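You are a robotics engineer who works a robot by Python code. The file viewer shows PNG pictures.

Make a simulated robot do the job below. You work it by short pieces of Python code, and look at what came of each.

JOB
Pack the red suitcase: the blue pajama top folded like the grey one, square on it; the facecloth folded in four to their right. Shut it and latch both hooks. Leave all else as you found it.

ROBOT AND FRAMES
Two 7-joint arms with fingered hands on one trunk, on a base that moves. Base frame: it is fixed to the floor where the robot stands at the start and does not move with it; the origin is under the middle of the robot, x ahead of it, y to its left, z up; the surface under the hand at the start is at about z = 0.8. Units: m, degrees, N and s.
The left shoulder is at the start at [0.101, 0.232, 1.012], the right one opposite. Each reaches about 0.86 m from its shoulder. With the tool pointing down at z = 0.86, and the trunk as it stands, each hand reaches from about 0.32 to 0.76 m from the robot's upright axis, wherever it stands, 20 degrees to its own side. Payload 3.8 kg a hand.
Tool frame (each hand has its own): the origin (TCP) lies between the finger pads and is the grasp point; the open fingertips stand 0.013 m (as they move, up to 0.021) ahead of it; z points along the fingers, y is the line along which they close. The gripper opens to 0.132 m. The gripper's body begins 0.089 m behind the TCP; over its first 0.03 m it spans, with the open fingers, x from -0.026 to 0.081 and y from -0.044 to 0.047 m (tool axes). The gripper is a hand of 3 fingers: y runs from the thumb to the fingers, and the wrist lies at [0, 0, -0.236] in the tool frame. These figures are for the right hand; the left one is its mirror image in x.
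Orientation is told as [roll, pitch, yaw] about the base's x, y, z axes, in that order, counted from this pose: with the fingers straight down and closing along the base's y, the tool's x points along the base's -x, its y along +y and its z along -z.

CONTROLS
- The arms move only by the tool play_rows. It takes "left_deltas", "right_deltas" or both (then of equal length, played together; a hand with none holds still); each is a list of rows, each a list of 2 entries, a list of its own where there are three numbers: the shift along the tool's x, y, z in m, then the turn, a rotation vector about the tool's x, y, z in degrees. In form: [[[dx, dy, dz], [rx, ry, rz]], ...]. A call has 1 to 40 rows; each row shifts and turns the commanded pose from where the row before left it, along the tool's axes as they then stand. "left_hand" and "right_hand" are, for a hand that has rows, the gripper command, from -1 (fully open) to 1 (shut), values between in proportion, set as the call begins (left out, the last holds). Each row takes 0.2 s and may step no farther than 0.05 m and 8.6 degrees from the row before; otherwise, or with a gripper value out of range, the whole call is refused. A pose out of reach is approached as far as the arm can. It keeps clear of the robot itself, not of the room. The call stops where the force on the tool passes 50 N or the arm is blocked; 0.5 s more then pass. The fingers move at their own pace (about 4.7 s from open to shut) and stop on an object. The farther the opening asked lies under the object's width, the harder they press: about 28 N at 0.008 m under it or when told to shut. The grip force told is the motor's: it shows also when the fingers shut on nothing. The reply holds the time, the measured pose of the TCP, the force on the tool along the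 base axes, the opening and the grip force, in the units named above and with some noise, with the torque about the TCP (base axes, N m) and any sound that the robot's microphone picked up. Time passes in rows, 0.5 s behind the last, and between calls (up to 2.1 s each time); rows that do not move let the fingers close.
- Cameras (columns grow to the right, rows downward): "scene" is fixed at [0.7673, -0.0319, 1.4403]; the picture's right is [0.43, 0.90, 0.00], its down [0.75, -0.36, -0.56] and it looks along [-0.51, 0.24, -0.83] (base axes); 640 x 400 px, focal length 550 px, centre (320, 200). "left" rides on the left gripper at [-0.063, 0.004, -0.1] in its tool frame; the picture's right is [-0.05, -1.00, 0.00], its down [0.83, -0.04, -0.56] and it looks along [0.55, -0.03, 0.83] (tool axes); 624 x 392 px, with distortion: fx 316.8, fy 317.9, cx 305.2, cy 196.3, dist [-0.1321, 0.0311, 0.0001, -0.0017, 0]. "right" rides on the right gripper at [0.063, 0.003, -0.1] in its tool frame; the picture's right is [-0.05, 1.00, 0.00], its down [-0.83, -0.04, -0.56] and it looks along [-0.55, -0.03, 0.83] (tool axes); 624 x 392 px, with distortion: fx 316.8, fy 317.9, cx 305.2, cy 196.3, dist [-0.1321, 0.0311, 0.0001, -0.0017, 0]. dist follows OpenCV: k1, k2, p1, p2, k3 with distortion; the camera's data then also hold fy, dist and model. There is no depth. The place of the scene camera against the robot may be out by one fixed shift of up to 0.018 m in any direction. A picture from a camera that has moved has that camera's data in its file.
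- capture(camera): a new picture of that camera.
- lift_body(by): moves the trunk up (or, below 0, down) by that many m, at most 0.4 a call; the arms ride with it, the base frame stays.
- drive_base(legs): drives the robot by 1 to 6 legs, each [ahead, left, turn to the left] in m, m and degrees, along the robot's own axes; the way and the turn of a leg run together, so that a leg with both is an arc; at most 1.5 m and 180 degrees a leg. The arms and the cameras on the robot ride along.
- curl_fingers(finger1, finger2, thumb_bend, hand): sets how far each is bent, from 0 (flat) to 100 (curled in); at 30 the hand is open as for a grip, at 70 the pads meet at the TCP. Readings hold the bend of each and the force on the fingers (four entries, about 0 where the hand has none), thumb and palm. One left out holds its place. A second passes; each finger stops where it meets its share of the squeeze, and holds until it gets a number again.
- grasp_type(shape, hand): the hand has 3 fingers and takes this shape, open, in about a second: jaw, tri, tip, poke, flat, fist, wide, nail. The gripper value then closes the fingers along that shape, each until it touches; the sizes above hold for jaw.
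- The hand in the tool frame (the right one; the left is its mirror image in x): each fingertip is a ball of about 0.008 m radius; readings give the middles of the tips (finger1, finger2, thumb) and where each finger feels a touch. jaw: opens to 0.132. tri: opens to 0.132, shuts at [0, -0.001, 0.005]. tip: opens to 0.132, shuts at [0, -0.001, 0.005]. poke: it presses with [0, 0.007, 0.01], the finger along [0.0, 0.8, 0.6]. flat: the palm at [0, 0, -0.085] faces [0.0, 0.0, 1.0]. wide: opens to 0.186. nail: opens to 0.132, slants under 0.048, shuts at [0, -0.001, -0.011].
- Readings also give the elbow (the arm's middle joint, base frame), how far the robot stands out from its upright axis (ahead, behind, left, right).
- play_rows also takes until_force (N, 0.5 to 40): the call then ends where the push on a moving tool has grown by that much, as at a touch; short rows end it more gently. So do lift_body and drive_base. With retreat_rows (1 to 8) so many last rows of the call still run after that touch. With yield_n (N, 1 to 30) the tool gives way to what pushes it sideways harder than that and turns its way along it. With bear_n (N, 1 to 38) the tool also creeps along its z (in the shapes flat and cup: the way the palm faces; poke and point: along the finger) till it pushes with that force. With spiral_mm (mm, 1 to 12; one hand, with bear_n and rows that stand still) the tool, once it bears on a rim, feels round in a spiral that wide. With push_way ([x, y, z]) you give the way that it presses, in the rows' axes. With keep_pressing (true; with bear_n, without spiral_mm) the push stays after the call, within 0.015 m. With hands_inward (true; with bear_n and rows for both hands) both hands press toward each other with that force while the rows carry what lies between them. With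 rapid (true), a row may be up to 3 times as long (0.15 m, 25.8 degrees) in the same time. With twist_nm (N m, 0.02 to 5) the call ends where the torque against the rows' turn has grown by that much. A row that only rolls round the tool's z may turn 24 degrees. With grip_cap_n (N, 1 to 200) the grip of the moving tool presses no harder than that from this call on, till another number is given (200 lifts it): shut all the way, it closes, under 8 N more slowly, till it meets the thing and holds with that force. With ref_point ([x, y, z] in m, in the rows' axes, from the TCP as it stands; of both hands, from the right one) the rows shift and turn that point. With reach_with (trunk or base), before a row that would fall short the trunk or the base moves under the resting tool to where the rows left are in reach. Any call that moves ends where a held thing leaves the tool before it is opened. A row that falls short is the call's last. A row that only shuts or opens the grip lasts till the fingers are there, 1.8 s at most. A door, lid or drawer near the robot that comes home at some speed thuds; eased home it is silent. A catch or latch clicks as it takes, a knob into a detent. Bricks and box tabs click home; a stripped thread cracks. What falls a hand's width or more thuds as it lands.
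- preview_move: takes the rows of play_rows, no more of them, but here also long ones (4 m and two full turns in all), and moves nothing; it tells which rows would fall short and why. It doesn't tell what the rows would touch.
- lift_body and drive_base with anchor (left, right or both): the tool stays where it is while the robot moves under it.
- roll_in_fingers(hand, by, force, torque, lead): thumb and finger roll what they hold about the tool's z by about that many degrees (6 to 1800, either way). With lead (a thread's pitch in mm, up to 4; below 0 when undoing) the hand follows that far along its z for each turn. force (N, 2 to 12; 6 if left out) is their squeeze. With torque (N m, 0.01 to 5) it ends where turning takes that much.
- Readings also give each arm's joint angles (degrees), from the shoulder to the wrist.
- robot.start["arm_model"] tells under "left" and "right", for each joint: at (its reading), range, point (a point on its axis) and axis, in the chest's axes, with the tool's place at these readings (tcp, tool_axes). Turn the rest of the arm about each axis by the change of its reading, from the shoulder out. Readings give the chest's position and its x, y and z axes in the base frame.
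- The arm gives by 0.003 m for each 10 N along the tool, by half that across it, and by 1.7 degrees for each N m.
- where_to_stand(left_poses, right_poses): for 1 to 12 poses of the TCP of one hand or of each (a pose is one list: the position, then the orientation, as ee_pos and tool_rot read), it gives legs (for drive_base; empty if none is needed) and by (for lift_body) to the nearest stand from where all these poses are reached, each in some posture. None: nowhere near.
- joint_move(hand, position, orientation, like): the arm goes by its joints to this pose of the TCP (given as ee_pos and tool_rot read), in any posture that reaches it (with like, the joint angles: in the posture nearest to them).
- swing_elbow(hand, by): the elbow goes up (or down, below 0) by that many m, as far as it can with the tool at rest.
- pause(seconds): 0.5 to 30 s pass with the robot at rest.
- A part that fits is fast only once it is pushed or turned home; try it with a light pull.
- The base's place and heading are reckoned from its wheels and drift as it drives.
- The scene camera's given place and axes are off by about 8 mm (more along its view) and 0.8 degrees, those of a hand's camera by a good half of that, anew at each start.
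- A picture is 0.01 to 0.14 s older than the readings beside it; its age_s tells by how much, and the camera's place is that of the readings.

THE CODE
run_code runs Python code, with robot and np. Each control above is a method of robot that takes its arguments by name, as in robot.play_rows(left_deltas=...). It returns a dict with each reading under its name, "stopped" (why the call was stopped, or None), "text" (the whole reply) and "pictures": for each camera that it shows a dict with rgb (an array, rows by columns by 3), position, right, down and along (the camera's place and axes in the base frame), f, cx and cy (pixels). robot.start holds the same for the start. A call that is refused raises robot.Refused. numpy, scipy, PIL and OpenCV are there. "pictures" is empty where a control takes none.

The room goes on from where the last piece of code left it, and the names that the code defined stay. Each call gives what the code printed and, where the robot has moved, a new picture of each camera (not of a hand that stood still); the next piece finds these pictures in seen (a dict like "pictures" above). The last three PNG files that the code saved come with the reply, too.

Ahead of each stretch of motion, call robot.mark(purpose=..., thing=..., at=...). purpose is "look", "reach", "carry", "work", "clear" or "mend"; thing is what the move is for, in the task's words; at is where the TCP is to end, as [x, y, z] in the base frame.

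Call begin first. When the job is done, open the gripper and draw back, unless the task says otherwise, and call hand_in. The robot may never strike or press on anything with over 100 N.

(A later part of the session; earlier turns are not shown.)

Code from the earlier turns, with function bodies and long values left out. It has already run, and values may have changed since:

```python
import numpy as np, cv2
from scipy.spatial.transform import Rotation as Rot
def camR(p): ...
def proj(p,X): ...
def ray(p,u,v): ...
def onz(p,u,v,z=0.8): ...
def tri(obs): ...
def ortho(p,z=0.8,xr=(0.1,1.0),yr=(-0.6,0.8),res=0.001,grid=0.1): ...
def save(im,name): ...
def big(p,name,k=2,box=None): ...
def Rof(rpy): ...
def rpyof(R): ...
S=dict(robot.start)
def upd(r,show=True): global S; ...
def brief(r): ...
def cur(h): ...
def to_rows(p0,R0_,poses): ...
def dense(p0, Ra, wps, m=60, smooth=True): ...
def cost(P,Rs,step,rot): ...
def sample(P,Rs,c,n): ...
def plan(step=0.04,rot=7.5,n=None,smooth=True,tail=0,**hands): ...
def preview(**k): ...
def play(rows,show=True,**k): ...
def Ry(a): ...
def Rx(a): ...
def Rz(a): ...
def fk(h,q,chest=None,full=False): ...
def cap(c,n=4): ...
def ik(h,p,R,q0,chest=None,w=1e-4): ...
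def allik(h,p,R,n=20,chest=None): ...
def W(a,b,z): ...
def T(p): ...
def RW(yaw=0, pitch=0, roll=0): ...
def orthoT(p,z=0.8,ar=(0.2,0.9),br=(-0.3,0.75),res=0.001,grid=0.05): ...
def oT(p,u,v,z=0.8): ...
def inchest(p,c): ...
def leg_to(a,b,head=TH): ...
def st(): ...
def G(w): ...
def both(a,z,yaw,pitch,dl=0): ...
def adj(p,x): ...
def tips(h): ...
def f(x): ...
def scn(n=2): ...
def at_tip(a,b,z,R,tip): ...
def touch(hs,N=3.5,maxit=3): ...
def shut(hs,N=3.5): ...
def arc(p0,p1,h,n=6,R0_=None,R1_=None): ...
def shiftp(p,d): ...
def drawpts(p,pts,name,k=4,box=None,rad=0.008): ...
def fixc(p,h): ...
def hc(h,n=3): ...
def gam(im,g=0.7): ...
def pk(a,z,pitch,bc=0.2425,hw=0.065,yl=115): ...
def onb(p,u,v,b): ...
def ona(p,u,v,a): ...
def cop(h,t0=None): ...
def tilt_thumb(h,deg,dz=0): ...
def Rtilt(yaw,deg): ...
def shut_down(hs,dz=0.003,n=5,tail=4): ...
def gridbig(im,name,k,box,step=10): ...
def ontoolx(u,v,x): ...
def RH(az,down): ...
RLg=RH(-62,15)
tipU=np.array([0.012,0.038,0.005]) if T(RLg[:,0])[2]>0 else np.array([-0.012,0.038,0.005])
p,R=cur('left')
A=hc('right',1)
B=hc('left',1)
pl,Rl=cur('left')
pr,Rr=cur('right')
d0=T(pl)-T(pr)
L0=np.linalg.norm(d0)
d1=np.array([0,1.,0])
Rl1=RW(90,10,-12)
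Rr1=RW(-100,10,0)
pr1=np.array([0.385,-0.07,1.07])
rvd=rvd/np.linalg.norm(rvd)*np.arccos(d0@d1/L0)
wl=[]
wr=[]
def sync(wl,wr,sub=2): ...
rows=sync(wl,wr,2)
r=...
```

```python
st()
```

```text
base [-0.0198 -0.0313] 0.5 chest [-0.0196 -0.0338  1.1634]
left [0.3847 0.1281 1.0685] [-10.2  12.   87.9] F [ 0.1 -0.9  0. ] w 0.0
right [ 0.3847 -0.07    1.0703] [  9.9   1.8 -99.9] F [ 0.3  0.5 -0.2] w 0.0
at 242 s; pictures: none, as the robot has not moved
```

```python
ps=scn(2);pl=hc('left');pr=hc('right')
big(gam(ps['rgb'],0.8),'s.png',1.6);big(gam(pl['rgb'],0.7),'l.png',1.6);big(gam(pr['rgb'],0.7),'r.png',1.6)
for h in('left','right'):
    print(h,[np.round(T(t),4) for t in tips(h)],S[h+'_fingertips'])
print({k:v for k,v in S.items() if k not in('text',)})
```

```text
left [array([0.3827, 0.1389, 1.0611]), array([0.3775, 0.1149, 1.0644]), array([0.3914, 0.1265, 1.0646])] [[-0.012, 0.0032, 0.0045], [0.0123, 0.0078, 0.0055], [0.0005, -0.0059, 0.0052]]
right [array([ 0.3919, -0.0595,  1.0703]), array([ 0.3902, -0.0833,  1.0655]), array([ 0.3888, -0.0708,  1.071 ])] [[0.0116, 0.0051, 0.0013], [-0.0123, 0.0068, 0.0057], [-0.0001, 0.0042, 0.0]]
{'stopped': None, 'clock': 241.9, 'left_ee_pos': [0.405, 0.0192, 1.0685], 'left_tool_rot': [-10.2, 12.0, 72.2], 'left_contact_force': [-0.2, -0.9, 0.0], 'left_wrist_torque': [0.07, -0.01, 0.0], 'left_width': 0.0, 'left_gripper_force': 13.8, 'left_shape': 'jaw', 'left_bend': [72.0, 70.0, 70.0], 'left_finger forces': [0.0, 0.0, 0.0, 0.0, 0.0, 0.0], 'left_fingertips': [[-0.012, 0.0032, 0.0045], [0.0123, 0.0078, 0.0055], [0.0005, -0.0059, 0.0052]], 'left_joint angles': [146.7, 76.9, -120.6, 123.7, -62.1, 55.9, 59.2], 'left_elbow': [0.2799, 0.3479, 1.3771], 'right_ee_pos': [0.3514, -0.1715, 1.0703], 'right_tool_rot': [9.9, 1.8, -115.6], 'right_contact_force':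 [0.4, 0.4, -0.2], 'right_wrist_torque': [0.01, 0.03, -0.02], 'right_width': 0.0, 'right_gripper_force': 27.7, 'right_shape': 'jaw', 'right_bend': [72.0, 70.0, 72.0], 'right_finger forces': [0.0, 0.0, 0.1, 0.1, 0.1, 0.0], 'right_fingertips': [[0.0116, 0.0051, 0.0013], [-0.0123, 0.0068, 0.0057], [-0.0001, 0.0042, 0.0]], 'right_joint angles': [108.8, 47.1, -63.9, 112.8, 96.7, -97.8, 100.9], 'right_elbow': [0.2161, -0.4399, 1.255], 'trunk travel left (down, up)': [-0.457, 0.024], 'robot x, y, heading': [-0.0275, -0.0248, -15.2], 'stands out': [0.45, 0.28, 0.52, 0.4], 'chest position': [-0.028, -0.0272, 1.1634], 'chest axes': [[0.9398, -0.2531, -0.2294], [0.2601, 0.9656, 0.0], [0.2215, -0.0596, 0.9733]], 'pictures': {'scene': {'position': array([ 0.7673, -0.0319,  1.4403]), 'right': array([0.4287, 0.9034, 0.    ]), 'down': array([ 0.7485, -0.3552, -0.56  ]), 'along': array([-0.5059,  0.2401, -0.8285]), 'f': 549.5, 'cx': 320.0, 'cy': 200.0, 'age_s': 0.112, 'rgb': array([[[ 22,  55,  49],
        [ 21,  54,  47],
        [ 22,  53,  48],
        ...,
        [ 84,  91,  90],
        [ 80,  85,  86],
        [ 69,  75,  74]],

       [[ 20,  53,  46],
        [ 23,  54,  48],
        [ 22,  54,  49],
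        ...,
        [111, 118, 118],
        [118, 125, 124],
        [119, 128, 127]],

       [[ 22,  54,  47],
        [ 23,  55,  49],
        [ 21,  53,  47],
        ...,
        [112, 120, 119],
        [112, 120, 119],
        [112, 120, 120]],

       ...,

       [[214, 211, 200],
        [216, 213, 202],
        [215, 213, 201],
        ...,
        [167, 163, 147],
        [170, 165, 150],
        [170, 166, 150]],

       [[210, 207, 197],
        [213, 210, 200],
        [213, 210, 200],
        ...,
        [168, 164, 148],
        [170, 166, 151],
        [170, 165, 150]],

       [[210, 208, 198],
        [212, 208, 199],
        [214, 210, 202],
        ...,
        [171, 165, 151],
        [172, 167, 151],
        [170, 165, 149]]], shape=(400, 640, 3), dtype=uint8)}, 'right': {'position': array([ 0.3064, -0.0491,  1.0727]), 'right': array([0.0573, 0.9984, 0.0022]), 'down': array([ 0.8309, -0.0489,  0.5543]), 'along': array([ 0.5534, -0.0299, -0.8324]), 'f': 316.8, 'cx': 305.2, 'cy': 196.3, 'fy': 317.9, 'dist': array([-0.1321,  0.0311,  0.0001, -0.0017,  0.    ]), 'model': 'radial', 'age_s': 0.019, 'rgb': array([[[191, 196, 184],
        [187, 189, 177],
        [190, 189, 178],
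        ...,
        [232, 234, 228],
        [232, 235, 230],
        [234, 237, 230]],

       [[192, 193, 184],
        [189, 190, 179],
        [189, 189, 177],
        ...,
        [230, 228, 224],
        [228, 229, 225],
        [234, 233, 230]],

       [[191, 191, 185],
        [190, 191, 182],
        [194, 194, 183],
        ...,
        [226, 227, 223],
        [224, 228, 223],
        [225, 227, 222]],

       ...,

       [[ 86,  69,  66],
        [ 88,  70,  66],
        [ 87,  71,  67],
        ...,
        [ 91,  76,  73],
        [ 94,  75,  72],
        [ 90,  73,  69]],

       [[ 86,  68,  64],
        [ 85,  68,  63],
        [ 89,  73,  67],
        ...,
        [ 93,  78,  76],
        [ 95,  78,  76],
        [ 89,  73,  72]],

       [[ 84,  67,  63],
        [ 86,  71,  65],
        [ 91,  75,  69],
        ...,
        [ 95,  80,  78],
        [ 92,  78,  77],
        [ 93,  77,  79]]], shape=(392, 624, 3), dtype=uint8)}, 'left': {'position': array([0.5567, 0.3264, 1.0488]), 'right': array([ 0.0488, -0.9988,  0.0017]), 'down': array([-0.835 , -0.0399,  0.5488]), 'along': array([-0.5481, -0.0283, -0.8359]), 'f': 316.8, 'cx': 305.2, 'cy': 196.3, 'fy': 317.9, 'dist': array([-0.1321,  0.0311,  0.0001, -0.0017,  0.    ]), 'model': 'radial', 'age_s': 0.034, 'rgb': array([[[199, 196, 185],
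        [200, 196, 186],
        [198, 195, 184],
        ...,
        [204, 195, 144],
        [205, 198, 144],
        [204, 196, 144]],

       [[199, 196, 184],
        [199, 196, 185],
        [198, 195, 185],
        ...,
        [206, 199, 147],
        [206, 198, 146],
        [205, 198, 145]],

       [[197, 194, 182],
        [199, 196, 185],
        [200, 196, 186],
        ...,
        [205, 198, 146],
        [206, 199, 147],
        [205, 197, 145]],

       ...,

       [[ 39,  37,  30],
        [ 40,  39,  30],
        [ 39,  38,  31],
        ...,
        [142, 143, 140],
        [150, 151, 149],
        [153, 154, 152]],

       [[ 40,  39,  32],
        [ 42,  41,  34],
        [ 38,  37,  30],
        ...,
        [137, 138, 134],
        [144, 145, 142],
        [151, 154, 151]],

       [[ 44,  42,  35],
        [ 44,  42,  36],
        [ 36,  35,  28],
        ...,
        [137, 137, 135],
        [136, 137, 134],
        [147, 150, 146]]], shape=(392, 624, 3), dtype=uint8)}}, 'arm_model': {'left': {'at': [148.21, 91.48, -96.18, 101.4, -67.42, 98.05, -49.93], 'range': [[-66.0, 170.0], [-23.0, 147.0], [-147.0, 147.0], [2.0, 144.0], [-164.0, 164.0], [-115.0, 115.0], [-172.0, 172.0]], 'point': [[0.02, 0.1739, 0.0], [0.0307, 0.2318, 0.0361], [0.0445, 0.3141, 0.0848], [0.0943, 0.4921, 0.2177], [0.1549, 0.4531, 0.2866], [0.2674, 0.3236, 0.3941], [0.2974, 0.3236, 0.348]], 'axis': [[0.0, -0.9553, -0.2955], [-0.85, -0.1557, 0.5033], [-0.1426, -0.8517, -0.5043], [0.7904, 0.2087, -0.5759], [-0.5558, 0.6397, -0.531], [0.5413, 0.7632, 0.3528], [-0.5469, 0.0009, 0.8372]], 'slides': [False, False, False, False, False, False, False], 'tcp': [0.3966, 0.3234, 0.1962], 'tool_axes': [[-0.8372, 0.0031, -0.5469], [0.0031, 1.0, 0.001], [0.5469, -0.0009, -0.8372]]}, 'right':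 {'at': [143.4, 57.42, -68.17, 116.23, 121.93, -97.89, 5.3], 'range': [[-66.0, 170.0], [-23.0, 147.0], [-147.0, 147.0], [2.0, 144.0], [-164.0, 164.0], [-115.0, 115.0], [-172.0, 172.0]], 'point': [[0.02, -0.1739, 0.0], [0.0322, -0.232, 0.0351], [0.0762, -0.2742, 0.1102], [0.1807, -0.3464, 0.2991], [0.1794, -0.2525, 0.3326], [0.1494, -0.0528, 0.347], [0.1791, -0.0527, 0.3007]], 'axis': [[0.0, -0.9553, 0.2955], [0.8028, -0.1762, -0.5696], [0.4552, -0.4359, 0.7764], [-0.8884, -0.1646, 0.4285], [-0.1483, 0.9864, 0.0714], [0.8385, 0.0872, 0.5378], [0.5397, 0.0029, -0.8419]], 'slides': [False, False, False, False, False, False, False], 'tcp': [0.2769, -0.0522, 0.148], 'tool_axes': [[-0.8419, 0.0052, -0.5397], [0.0029, 1.0, 0.0053], [0.5397, 0.0029, -0.8419]]}}, "right joints allow a turn about the tool's z of": [70.0, -270.0], "left joints allow a turn about the tool's z of": [240.0, -120.0], 'left_mean force': [0.06, -0.97, 0.65], 'right_mean force': [0.13, -0.22, -0.31], 'stopped in row 3 (right hand)': 'the held thing left the tool; the commanded pose is now the measured one'}
at 245 s; pictures: s.png, l.png, r.png
```

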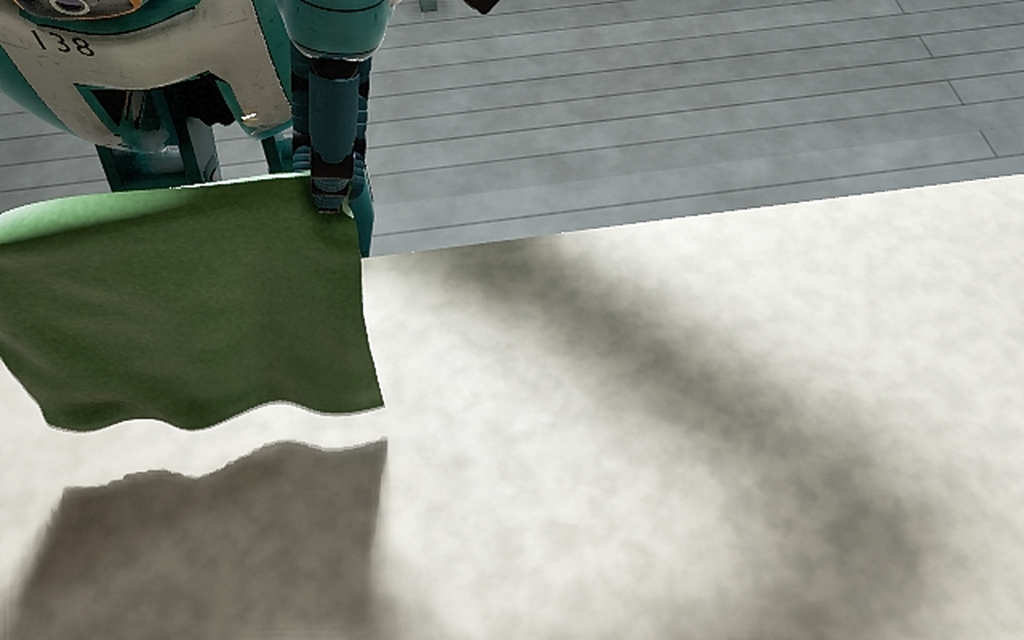

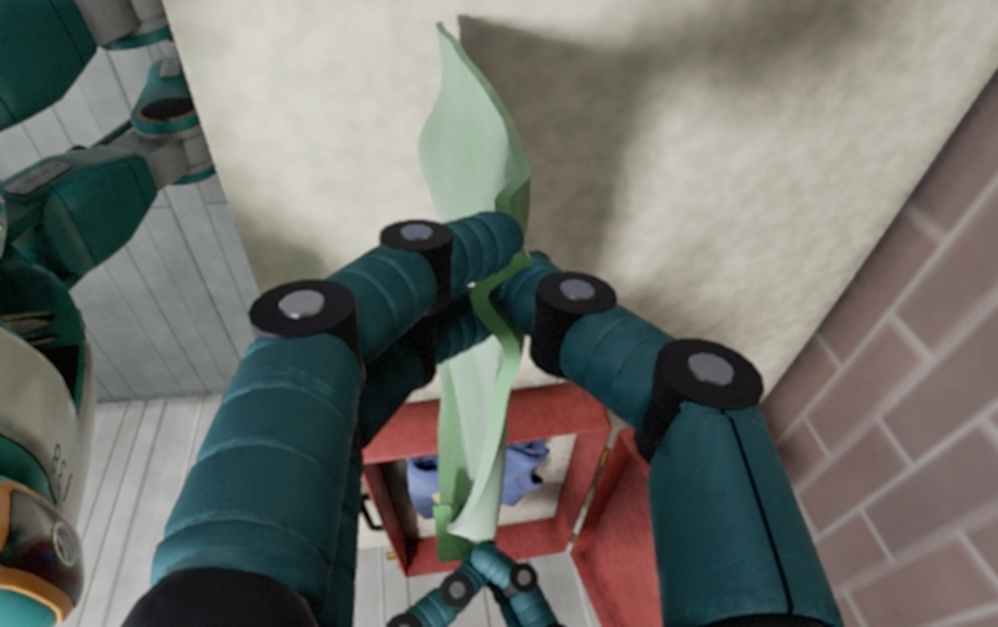

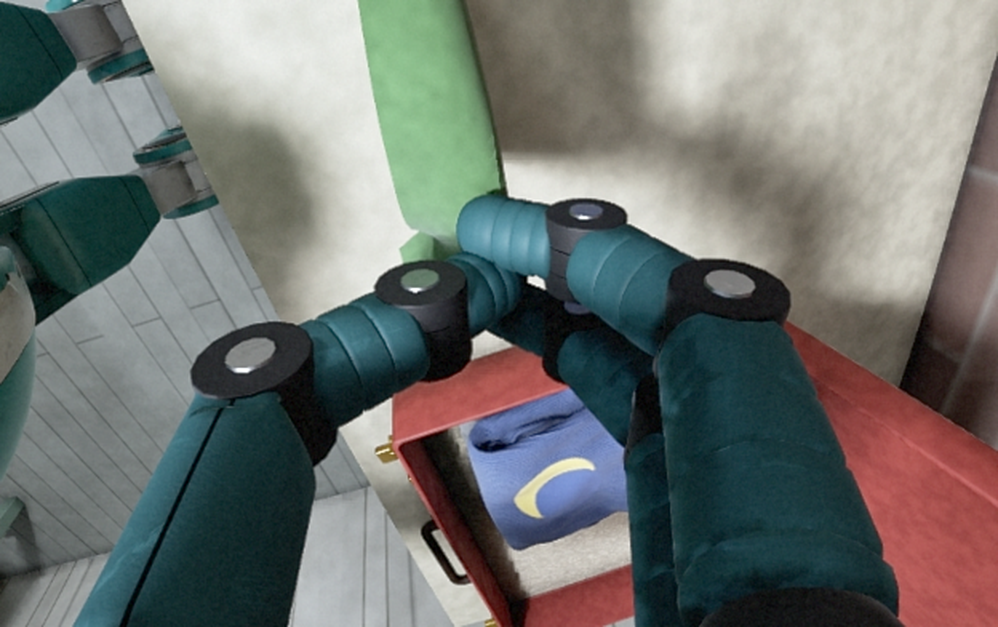

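```python
bl,br_=0.129,-0.071
def wp(a,z,pl_,pr_=None,db=0):
    if pr_ is None: pr_=pl_
    return (W(a,bl+db,z),RW(90,pl_,-12)),(W(a,br_+db,z),RW(-100,pr_,0))
path1=[(0.372,1.045,8),(0.378,1.022,6),(0.410,0.998,4),(0.450,0.965,2),(0.490,0.930,2),(0.520,0.900,6)]
path2=[(0.505,0.895,14),(0.475,0.888,22),(0.445,0.872,30),(0.42,0.852,36),(0.405,0.835,40)]
ww=[wp(*x) for x in path1+path2]
rows=sync([w[0] for w in ww],[w[1] for w in ww],2)
print(robot.preview_move(**rows)['text'])
# bottom edge now, by two views
print(np.round(oT(ps,385/1.6,405/1.6,0.847),3),np.round(oT(ps,50/1.6,425/1.6,0.847),3))
print(np.round(oT(pl,440/1.6,22/1.6,0.847),3))
X,e=tri([(ps,385/1.6,405/1.6),(pl,440/1.6,22/1.6)]);print(np.round(T(X),3),e)
```

```text
every row is in reach
left fingertips at the last pose, as now bent (base frame): [[0.43, 0.024, 0.828], [0.418, 0.003, 0.828], [0.432, 0.011, 0.835]]
right fingertips at the last pose, as now bent (base frame): [[0.38, -0.169, 0.839], [0.375, -0.192, 0.833], [0.374, -0.179, 0.837]]
[0.41  0.137 0.847] [ 0.385 -0.105  0.847]
[0.391 0.127 0.847]
[0.395 0.128 0.826] [0.007416796039249557, 0.00741679603924964]
at 245 s; pictures: scene
```

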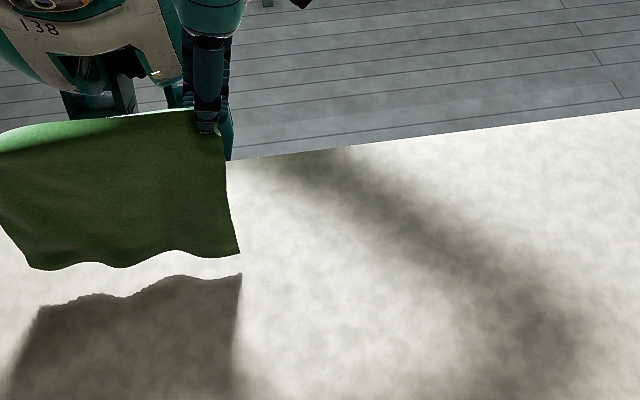

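```python
def wp2(a,z,p_,dzr=0,dar=0,db=0):
    return (W(a,bl+db,z),RW(90,p_,-12)),(W(a+dar,br_+db,z+dzr),RW(-100,p_,0))
path1=[(0.374,1.047,8,-0.006),(0.382,1.024,6,-0.009),(0.414,1.000,4,-0.009),(0.454,0.968,2,-0.009),(0.494,0.934,2,-0.009),(0.524,0.904,6,-0.009)]
ww=[wp2(*x) for x in path1]
rows=sync([w[0] for w in ww],[w[1] for w in ww],2)
robot.mark(purpose='work',thing='facecloth',at=[float(x) for x in W(0.524,0.03,0.90)])
r=play(rows,show=False);print(r['stopped']);st()
ps=scn(2);save(orthoT(ps,0.803,(0.25,0.62),(-0.2,0.25),0.0005),'o.png')
```

```text
None
base [-0.0198 -0.0313] 0.5 chest [-0.0189 -0.034   1.1622]
left [0.5241 0.1291 0.904 ] [-6.3 12.  88.8] F [ 0.1 -1.3  0.2] w 0.0
right [ 0.5236 -0.0702  0.8949] [  5.7   1.1 -99.9] F [-0.2  0.7  0. ] w 0.0
at 247 s; pictures: scene, right, left, o.png
```

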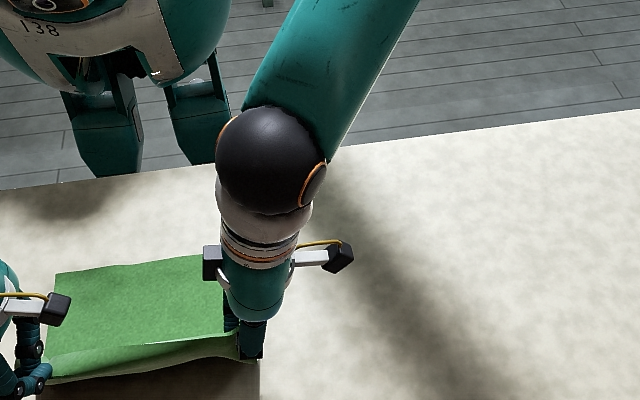

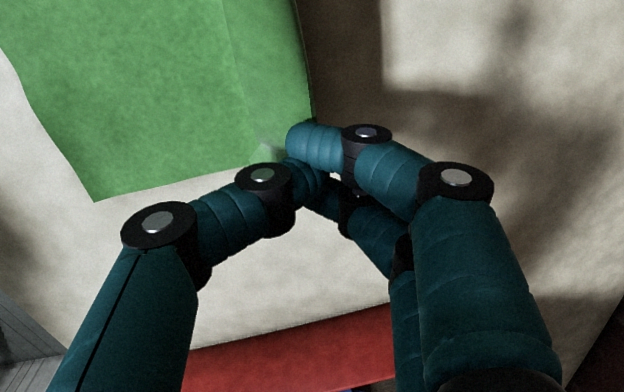

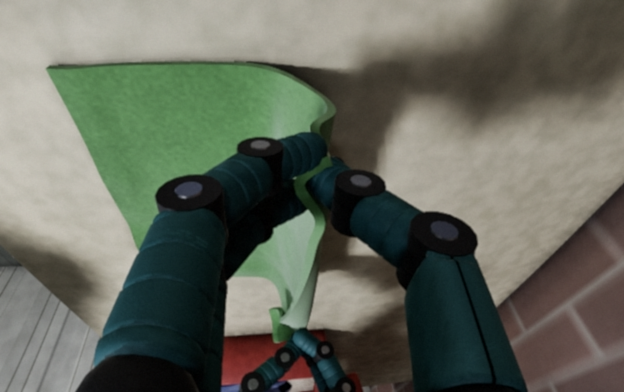

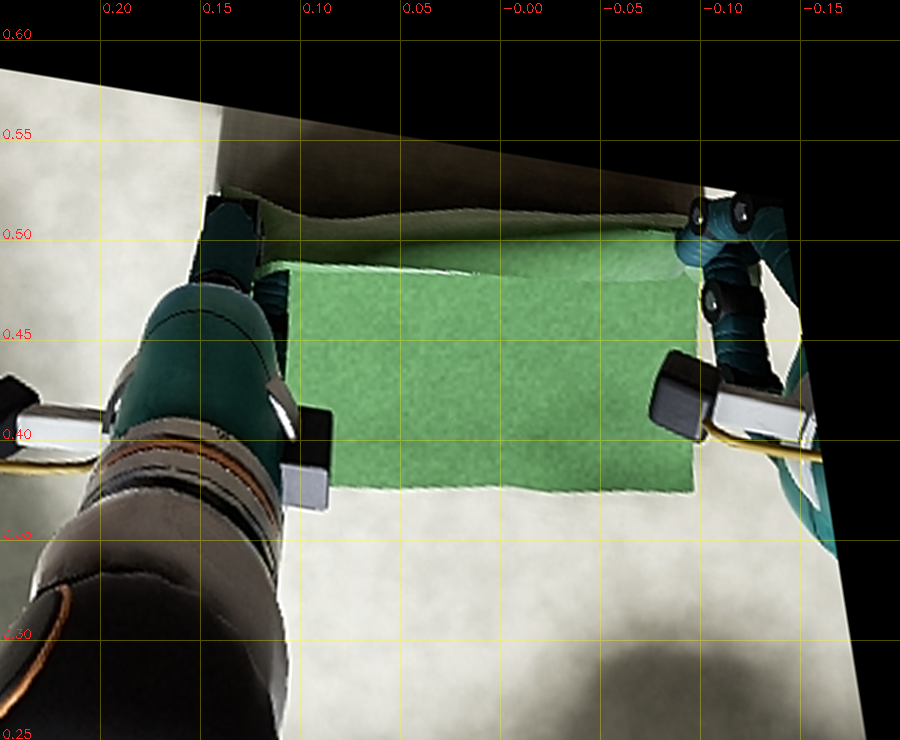

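```python
pl=hc('left');pr=hc('right')
print('L corner',np.round(oT(pl,48,68,0.803),4),' L edge',np.round(oT(pl,240,62,0.803),4),' near edge',np.round(oT(pl,105,200,0.803),4))
print('R corner',np.round(oT(pr,94,203,0.803),4),' R edge',np.round(oT(pr,230,173,0.803),4),' near edge',np.round(oT(pr,25,95,0.803),4))
gridbig(pl['rgb'],'l.png',5,(230,90,400,230),10)
gridbig(pr['rgb'],'r.png',6,(220,90,380,210),10)
gridbig(pl['rgb'],'l2.png',7,(240,270,380,380),10)
```

```text
L corner [0.3779 0.1339 0.803 ]  L edge [0.4918 0.1332 0.803 ]  near edge [0.3703 0.0214 0.803 ]
R corner [ 0.3706 -0.1022  0.803 ]  R edge [ 0.4746 -0.1074  0.803 ]  near edge [ 0.3716 -0.0201  0.803 ]
at 247 s; pictures: l.png, r.png, l2.png
```

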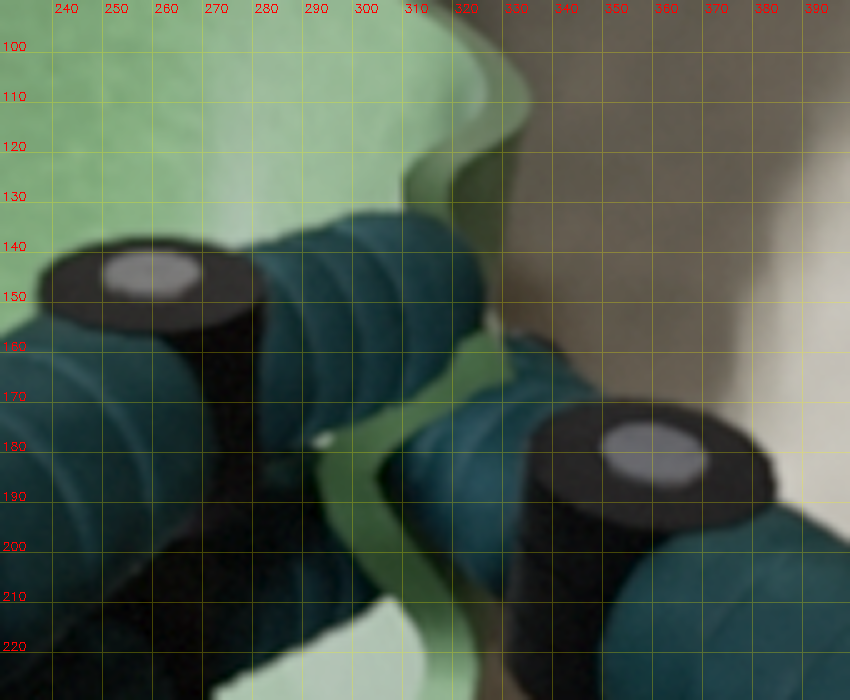

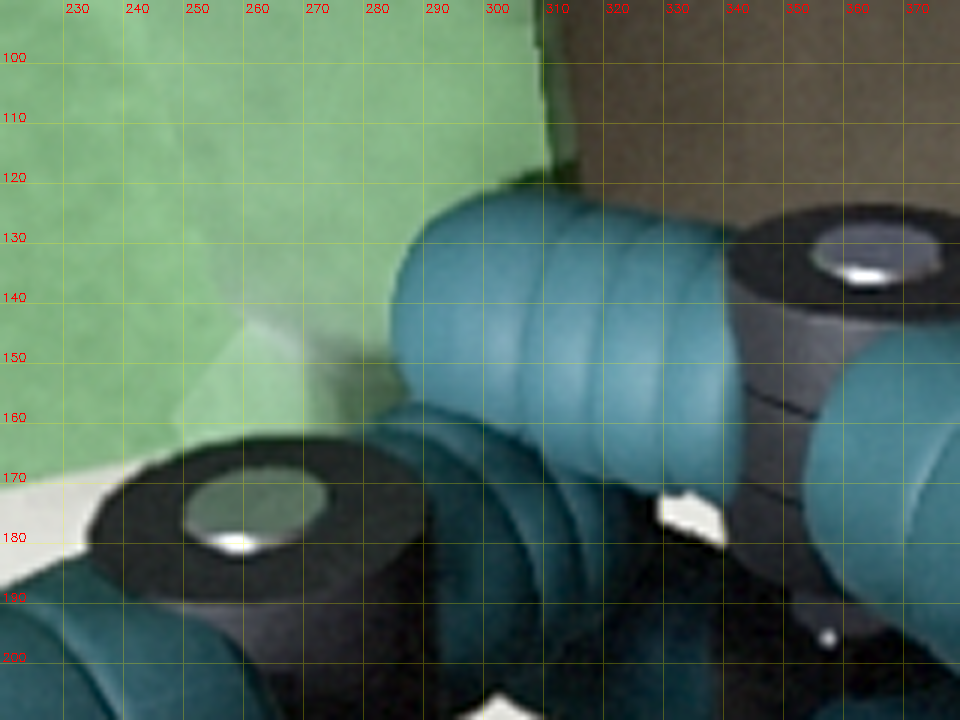

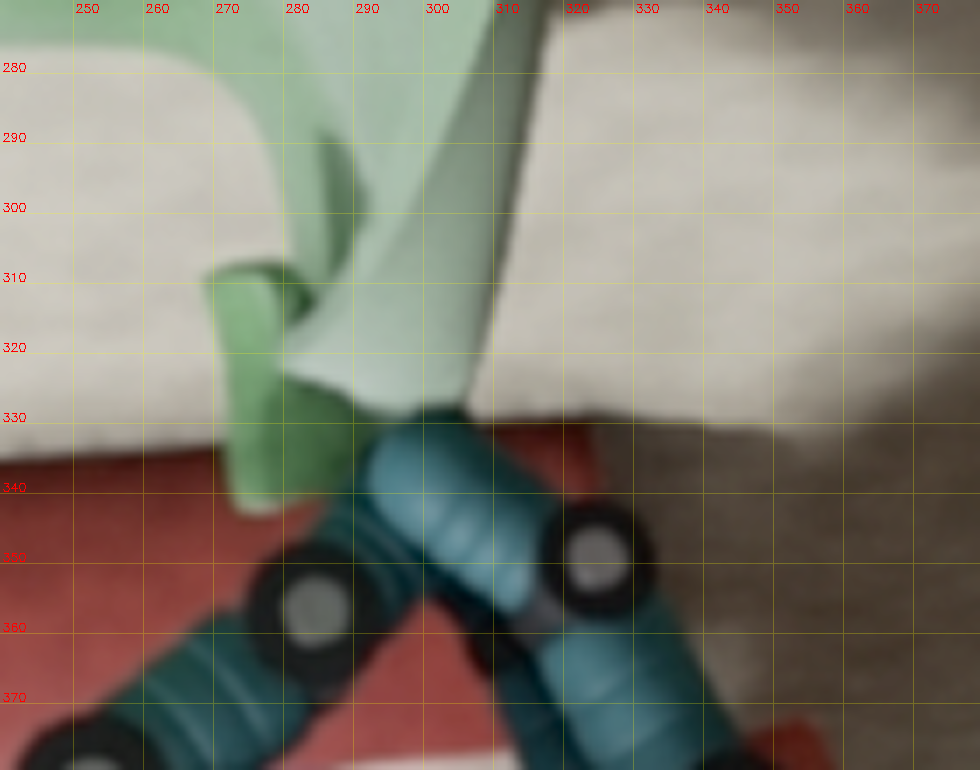

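```python
path2=[(0.505,0.898,14,-0.007,0.000,-0.002),(0.475,0.889,22,-0.005,0.001,-0.004),(0.443,0.872,30,-0.003,0.003,-0.006),(0.416,0.850,37,-0.001,0.005,-0.008),(0.398,0.830,42,0.0,0.006,-0.009)]
ww=[wp2(*x) for x in path2]
rows=sync([w[0] for w in ww],[w[1] for w in ww],2)
print(robot.preview_move(**rows)['text'])
robot.mark(purpose='work',thing='facecloth',at=[float(x) for x in W(0.40,0.02,0.83)])
r=play(rows,show=False);print(r['stopped']);st()
ps=scn(2);save(orthoT(ps,0.806,(0.25,0.62),(-0.2,0.25),0.0005),'o.png')
```

```text
left hand would fall short: row 10 (row 10: joint 5 at its end (1 is at the shoulder); short by 0.003 m and 1.0 degrees; another posture of the arm reaches the last pose; with reach_with the robot looks for a place from which the rows are in reach)
left fingertips at the last pose, as now bent (base frame): [[0.422, 0.017, 0.824], [0.409, -0.004, 0.823], [0.423, 0.005, 0.831]]
right fingertips at the last pose, as now bent (base frame): [[0.376, -0.178, 0.834], [0.372, -0.202, 0.829], [0.37, -0.188, 0.832]]
None
base [-0.0198 -0.0313] 0.5 chest [-0.0191 -0.0339  1.1627]
left [0.4    0.1198 0.8327] [-41.7   8.9  82. ] F [ 0.2 -1.   0.6] w 0.0
right [ 0.4042 -0.08    0.8296] [ 41.6   6.9 -97.5] F [-0.1  0.9 -0.8] w 0.0
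at 250 s; pictures: scene, right, left, o.png
```

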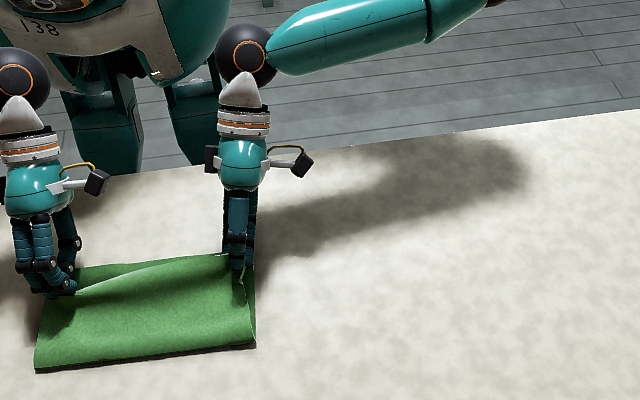

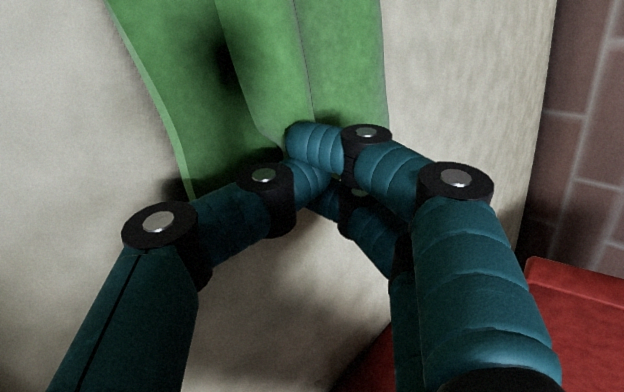

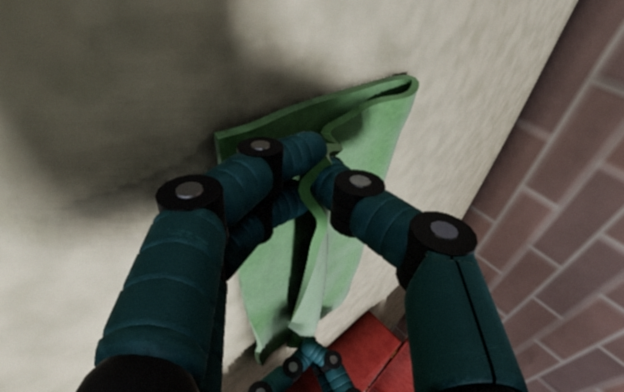

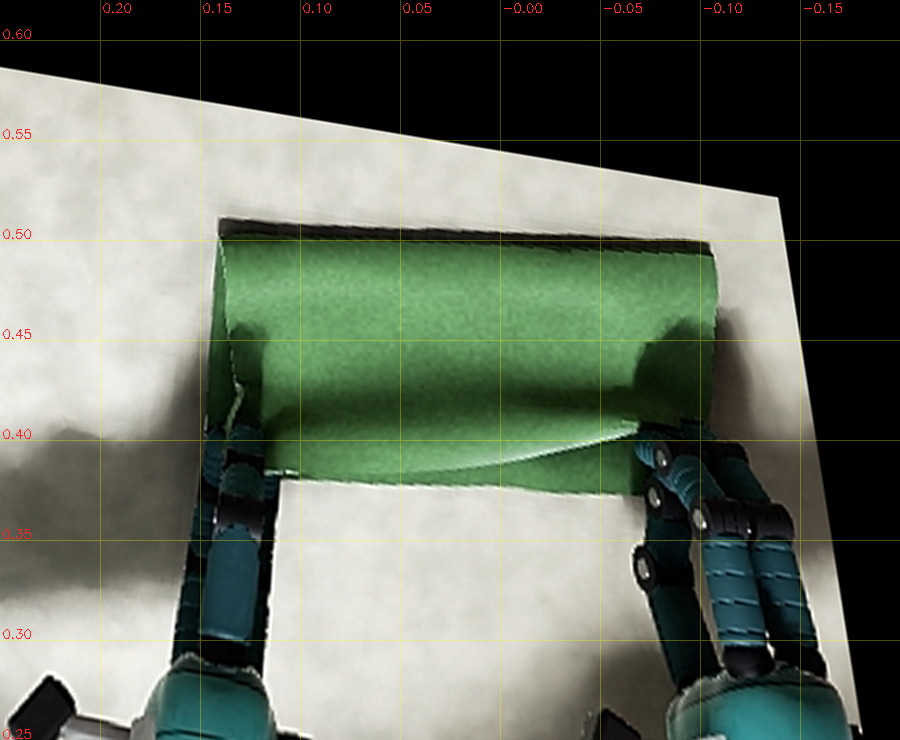

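```python
pl=hc('left',4);pr=hc('right',4)
gridbig(pl['rgb'],'l.png',7,(230,260,370,392),20)
gridbig(pr['rgb'],'r.png',4.5,(150,20,400,240),20)
gridbig(ps['rgb'],'s.png',7,(20,230,170,340),20)
for h in('left','right'): print(h,[np.round(T(t),4) for t in tips(h)])
```

```text
left [array([0.4028, 0.1308, 0.8251]), array([0.396 , 0.1067, 0.8254]), array([0.4077, 0.1182, 0.8328])]
right [array([ 0.4103, -0.0695,  0.8334]), array([ 0.4114, -0.0933,  0.8284]), array([ 0.4073, -0.0808,  0.8324])]
at 250 s; pictures: l.png, r.png, s.png
```

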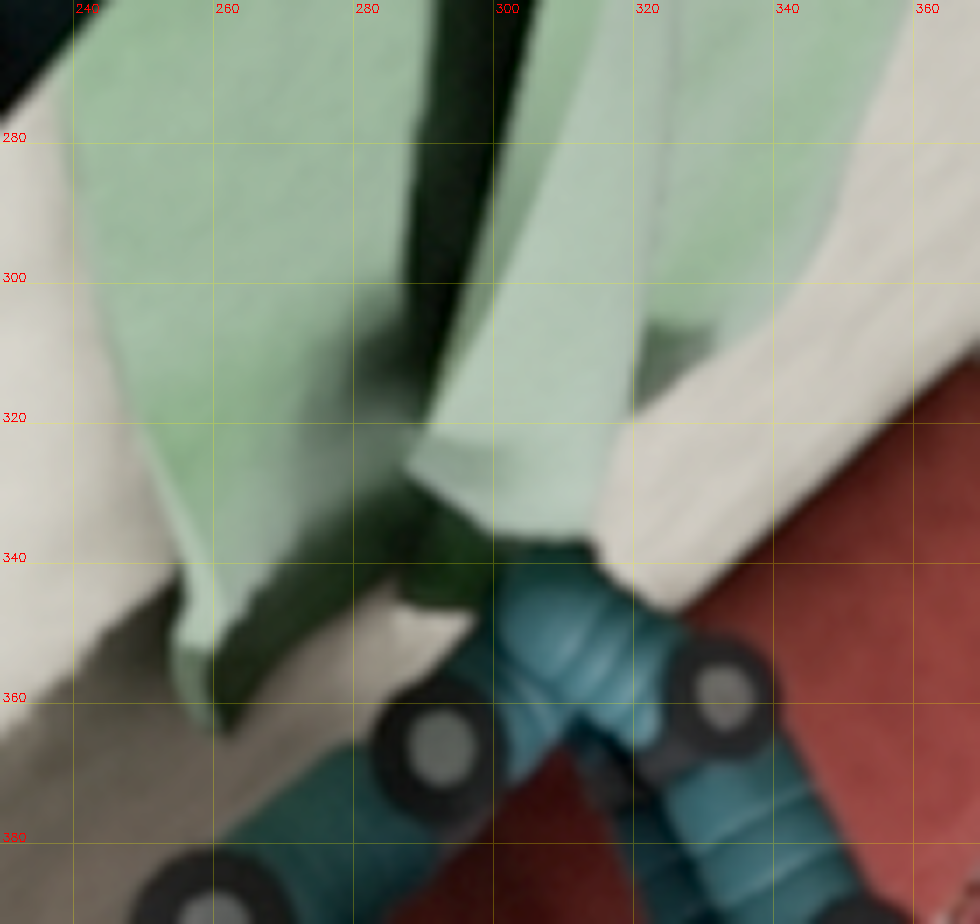

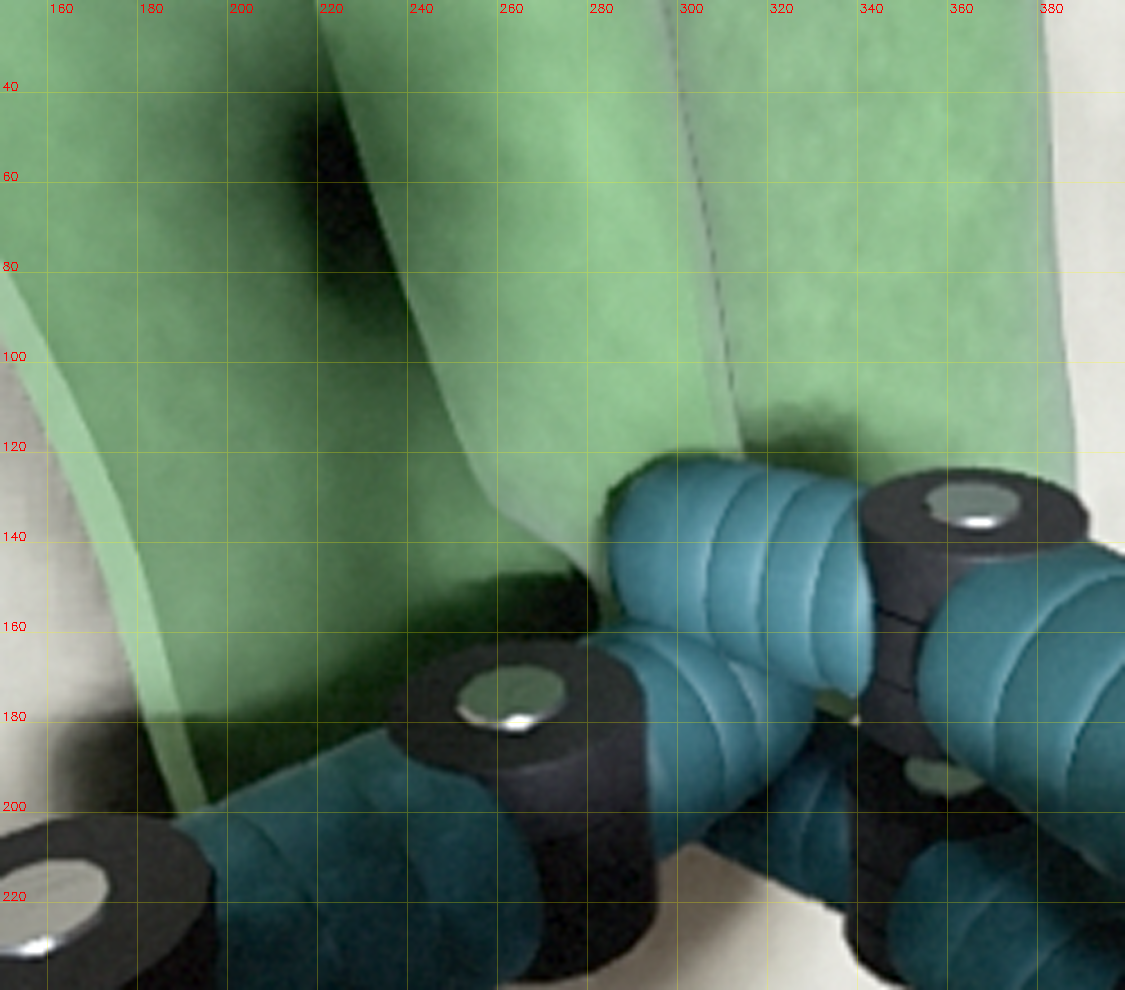

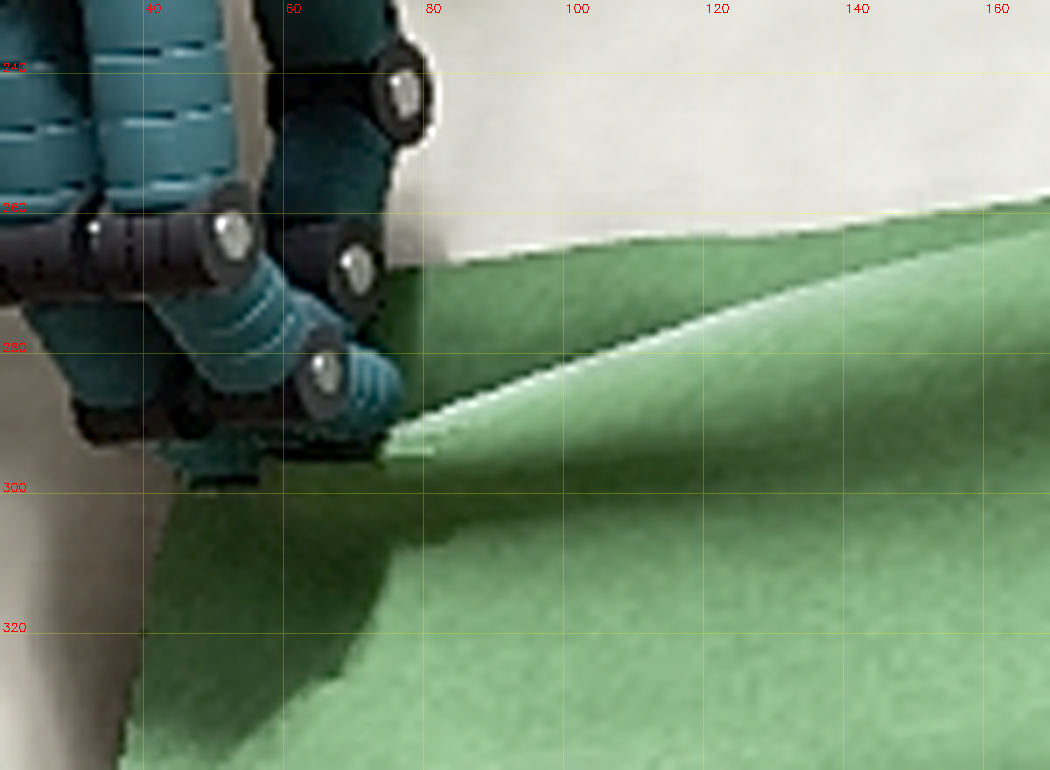

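```python
for uv in[(260,363),(254,350),(250,322),(238,280),(286,345),(288,326)]: print(uv,np.round(oT(pl,*uv,0.803),4))
for uv in[(105,0),(152,82),(178,160),(191,198)]: print(uv,np.round(oT(pr,*uv,0.803),4))
print(np.round(oT(pl,216,133,0.803),4), np.round(oT(pl,412,78,0.806),4))
wr=[(W(0.398,-0.080,0.842),RW(-100,25,0)),(W(0.386,-0.080,0.846),RW(-98,5,0)),(W(0.382,-0.080,0.838),RW(-96,-12,0)),(W(0.396,-0.080,0.826),RW(-95,-20,0))]
rows=plan(right=wr,rot=7.5,step=0.02)
print(robot.preview_move(**rows)['text'])
```

```text
(260, 363) [ 0.3784 -0.1376  0.803 ]
(254, 350) [ 0.3753 -0.0908  0.803 ]
(250, 322) [ 0.3773 -0.0302  0.803 ]
(238, 280) [0.3753 0.0346 0.803 ]
(286, 345) [ 0.4119 -0.1461  0.803 ]
(288, 326) [ 0.4141 -0.0964  0.803 ]
(105, 0) [ 0.3736 -0.0099  0.803 ]
(152, 82) [ 0.3766 -0.0364  0.803 ]
(178, 160) [ 0.3733 -0.0646  0.803 ]
(191, 198) [ 0.3714 -0.0805  0.803 ]
[0.3783 0.1351 0.803 ] [0.4995 0.1256 0.806 ]
every row is in reach
right fingertips at the last pose, as now bent (base frame): [[0.368, -0.175, 0.823], [0.36, -0.198, 0.818], [0.363, -0.186, 0.825]]
at 250 s; pictures: scene
```

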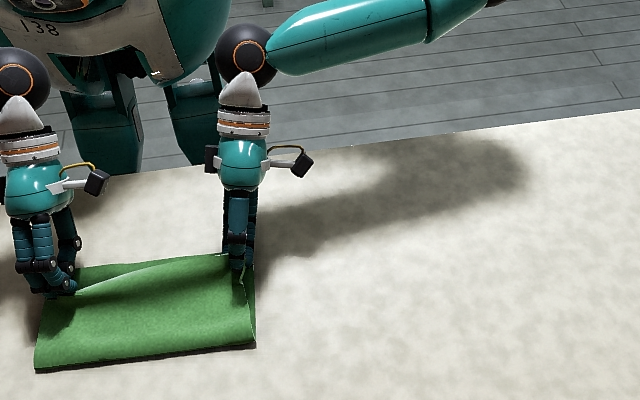

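```python
wr=[(W(0.400,-0.080,0.842),RW(-100,25,0)),(W(0.392,-0.080,0.846),RW(-98,5,0)),(W(0.392,-0.080,0.838),RW(-96,-15,0))]
rows=plan(right=wr,rot=7.5,step=0.02)
robot.mark(purpose='work',thing='facecloth',at=[float(x) for x in W(0.392,-0.08,0.838)])
r=play(rows,show=False);print(r['stopped']);st()
pl=hc('left',4);pr=hc('right',4);ps=scn(2)
gridbig(pl['rgb'],'l.png',7,(230,260,370,392),20)
gridbig(ps['rgb'],'s.png',7,(10,230,160,340),20)
```

```text
None
base [-0.0198 -0.0313] 0.5 chest [-0.0186 -0.0338  1.1623]
left [0.4001 0.1198 0.833 ] [-41.8   9.   82. ] F [-0.  -0.7  0.6] w 0.0
right [ 0.393  -0.0806  0.8384] [-15.1  -1.9 -95.6] F [0.4 0.3 0. ] w 0.0
at 252 s; pictures: scene, right, l.png, s.png
```

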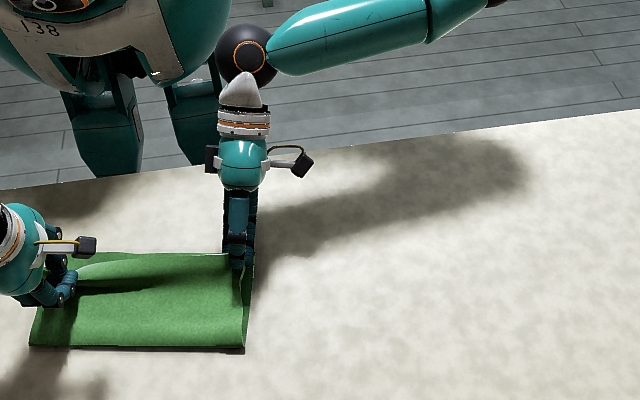

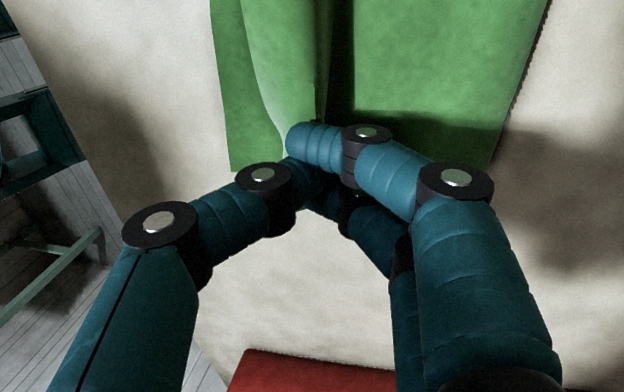

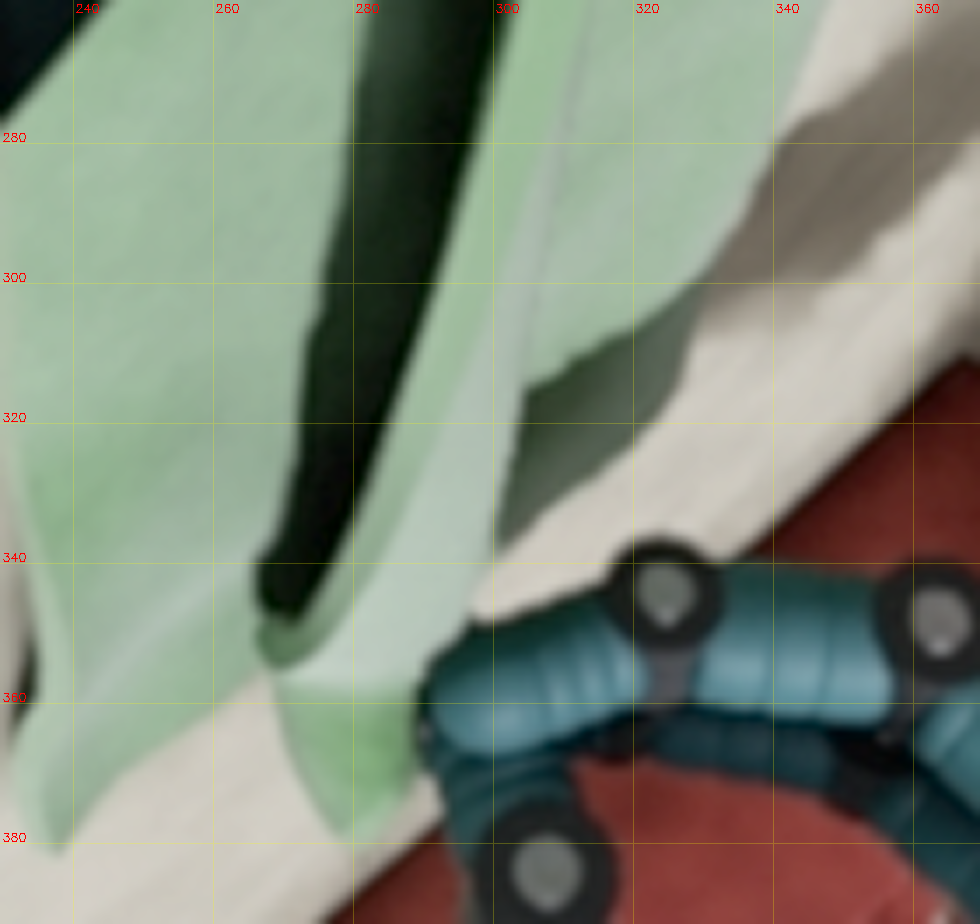

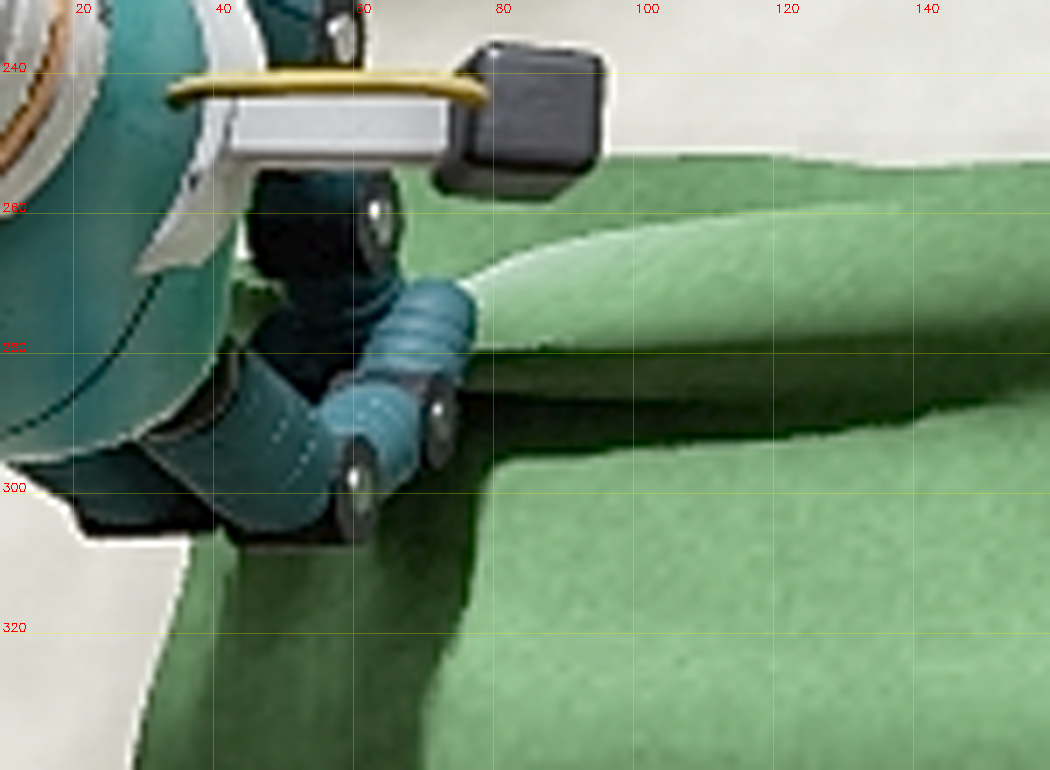

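```python
save(orthoT(ps,0.806,(0.25,0.62),(-0.2,0.25),0.0005),'o.png')
big(gam(pl['rgb'],0.7),'l.png',2);big(gam(pr['rgb'],0.7),'r.png',2)
for uv in[(211,5),(231,171),(490,165),(548,5)]: print(uv,np.round(oT(pr,*uv,0.803),4))
```

```text
(211, 5) [ 0.3563 -0.0209  0.803 ]
(231, 171) [ 0.3415 -0.1009  0.803 ]
(490, 165) [ 0.4697 -0.0977  0.803 ]
(548, 5) [ 0.481  -0.0354  0.803 ]
at 252 s; pictures: o.png, l.png, r.png
```

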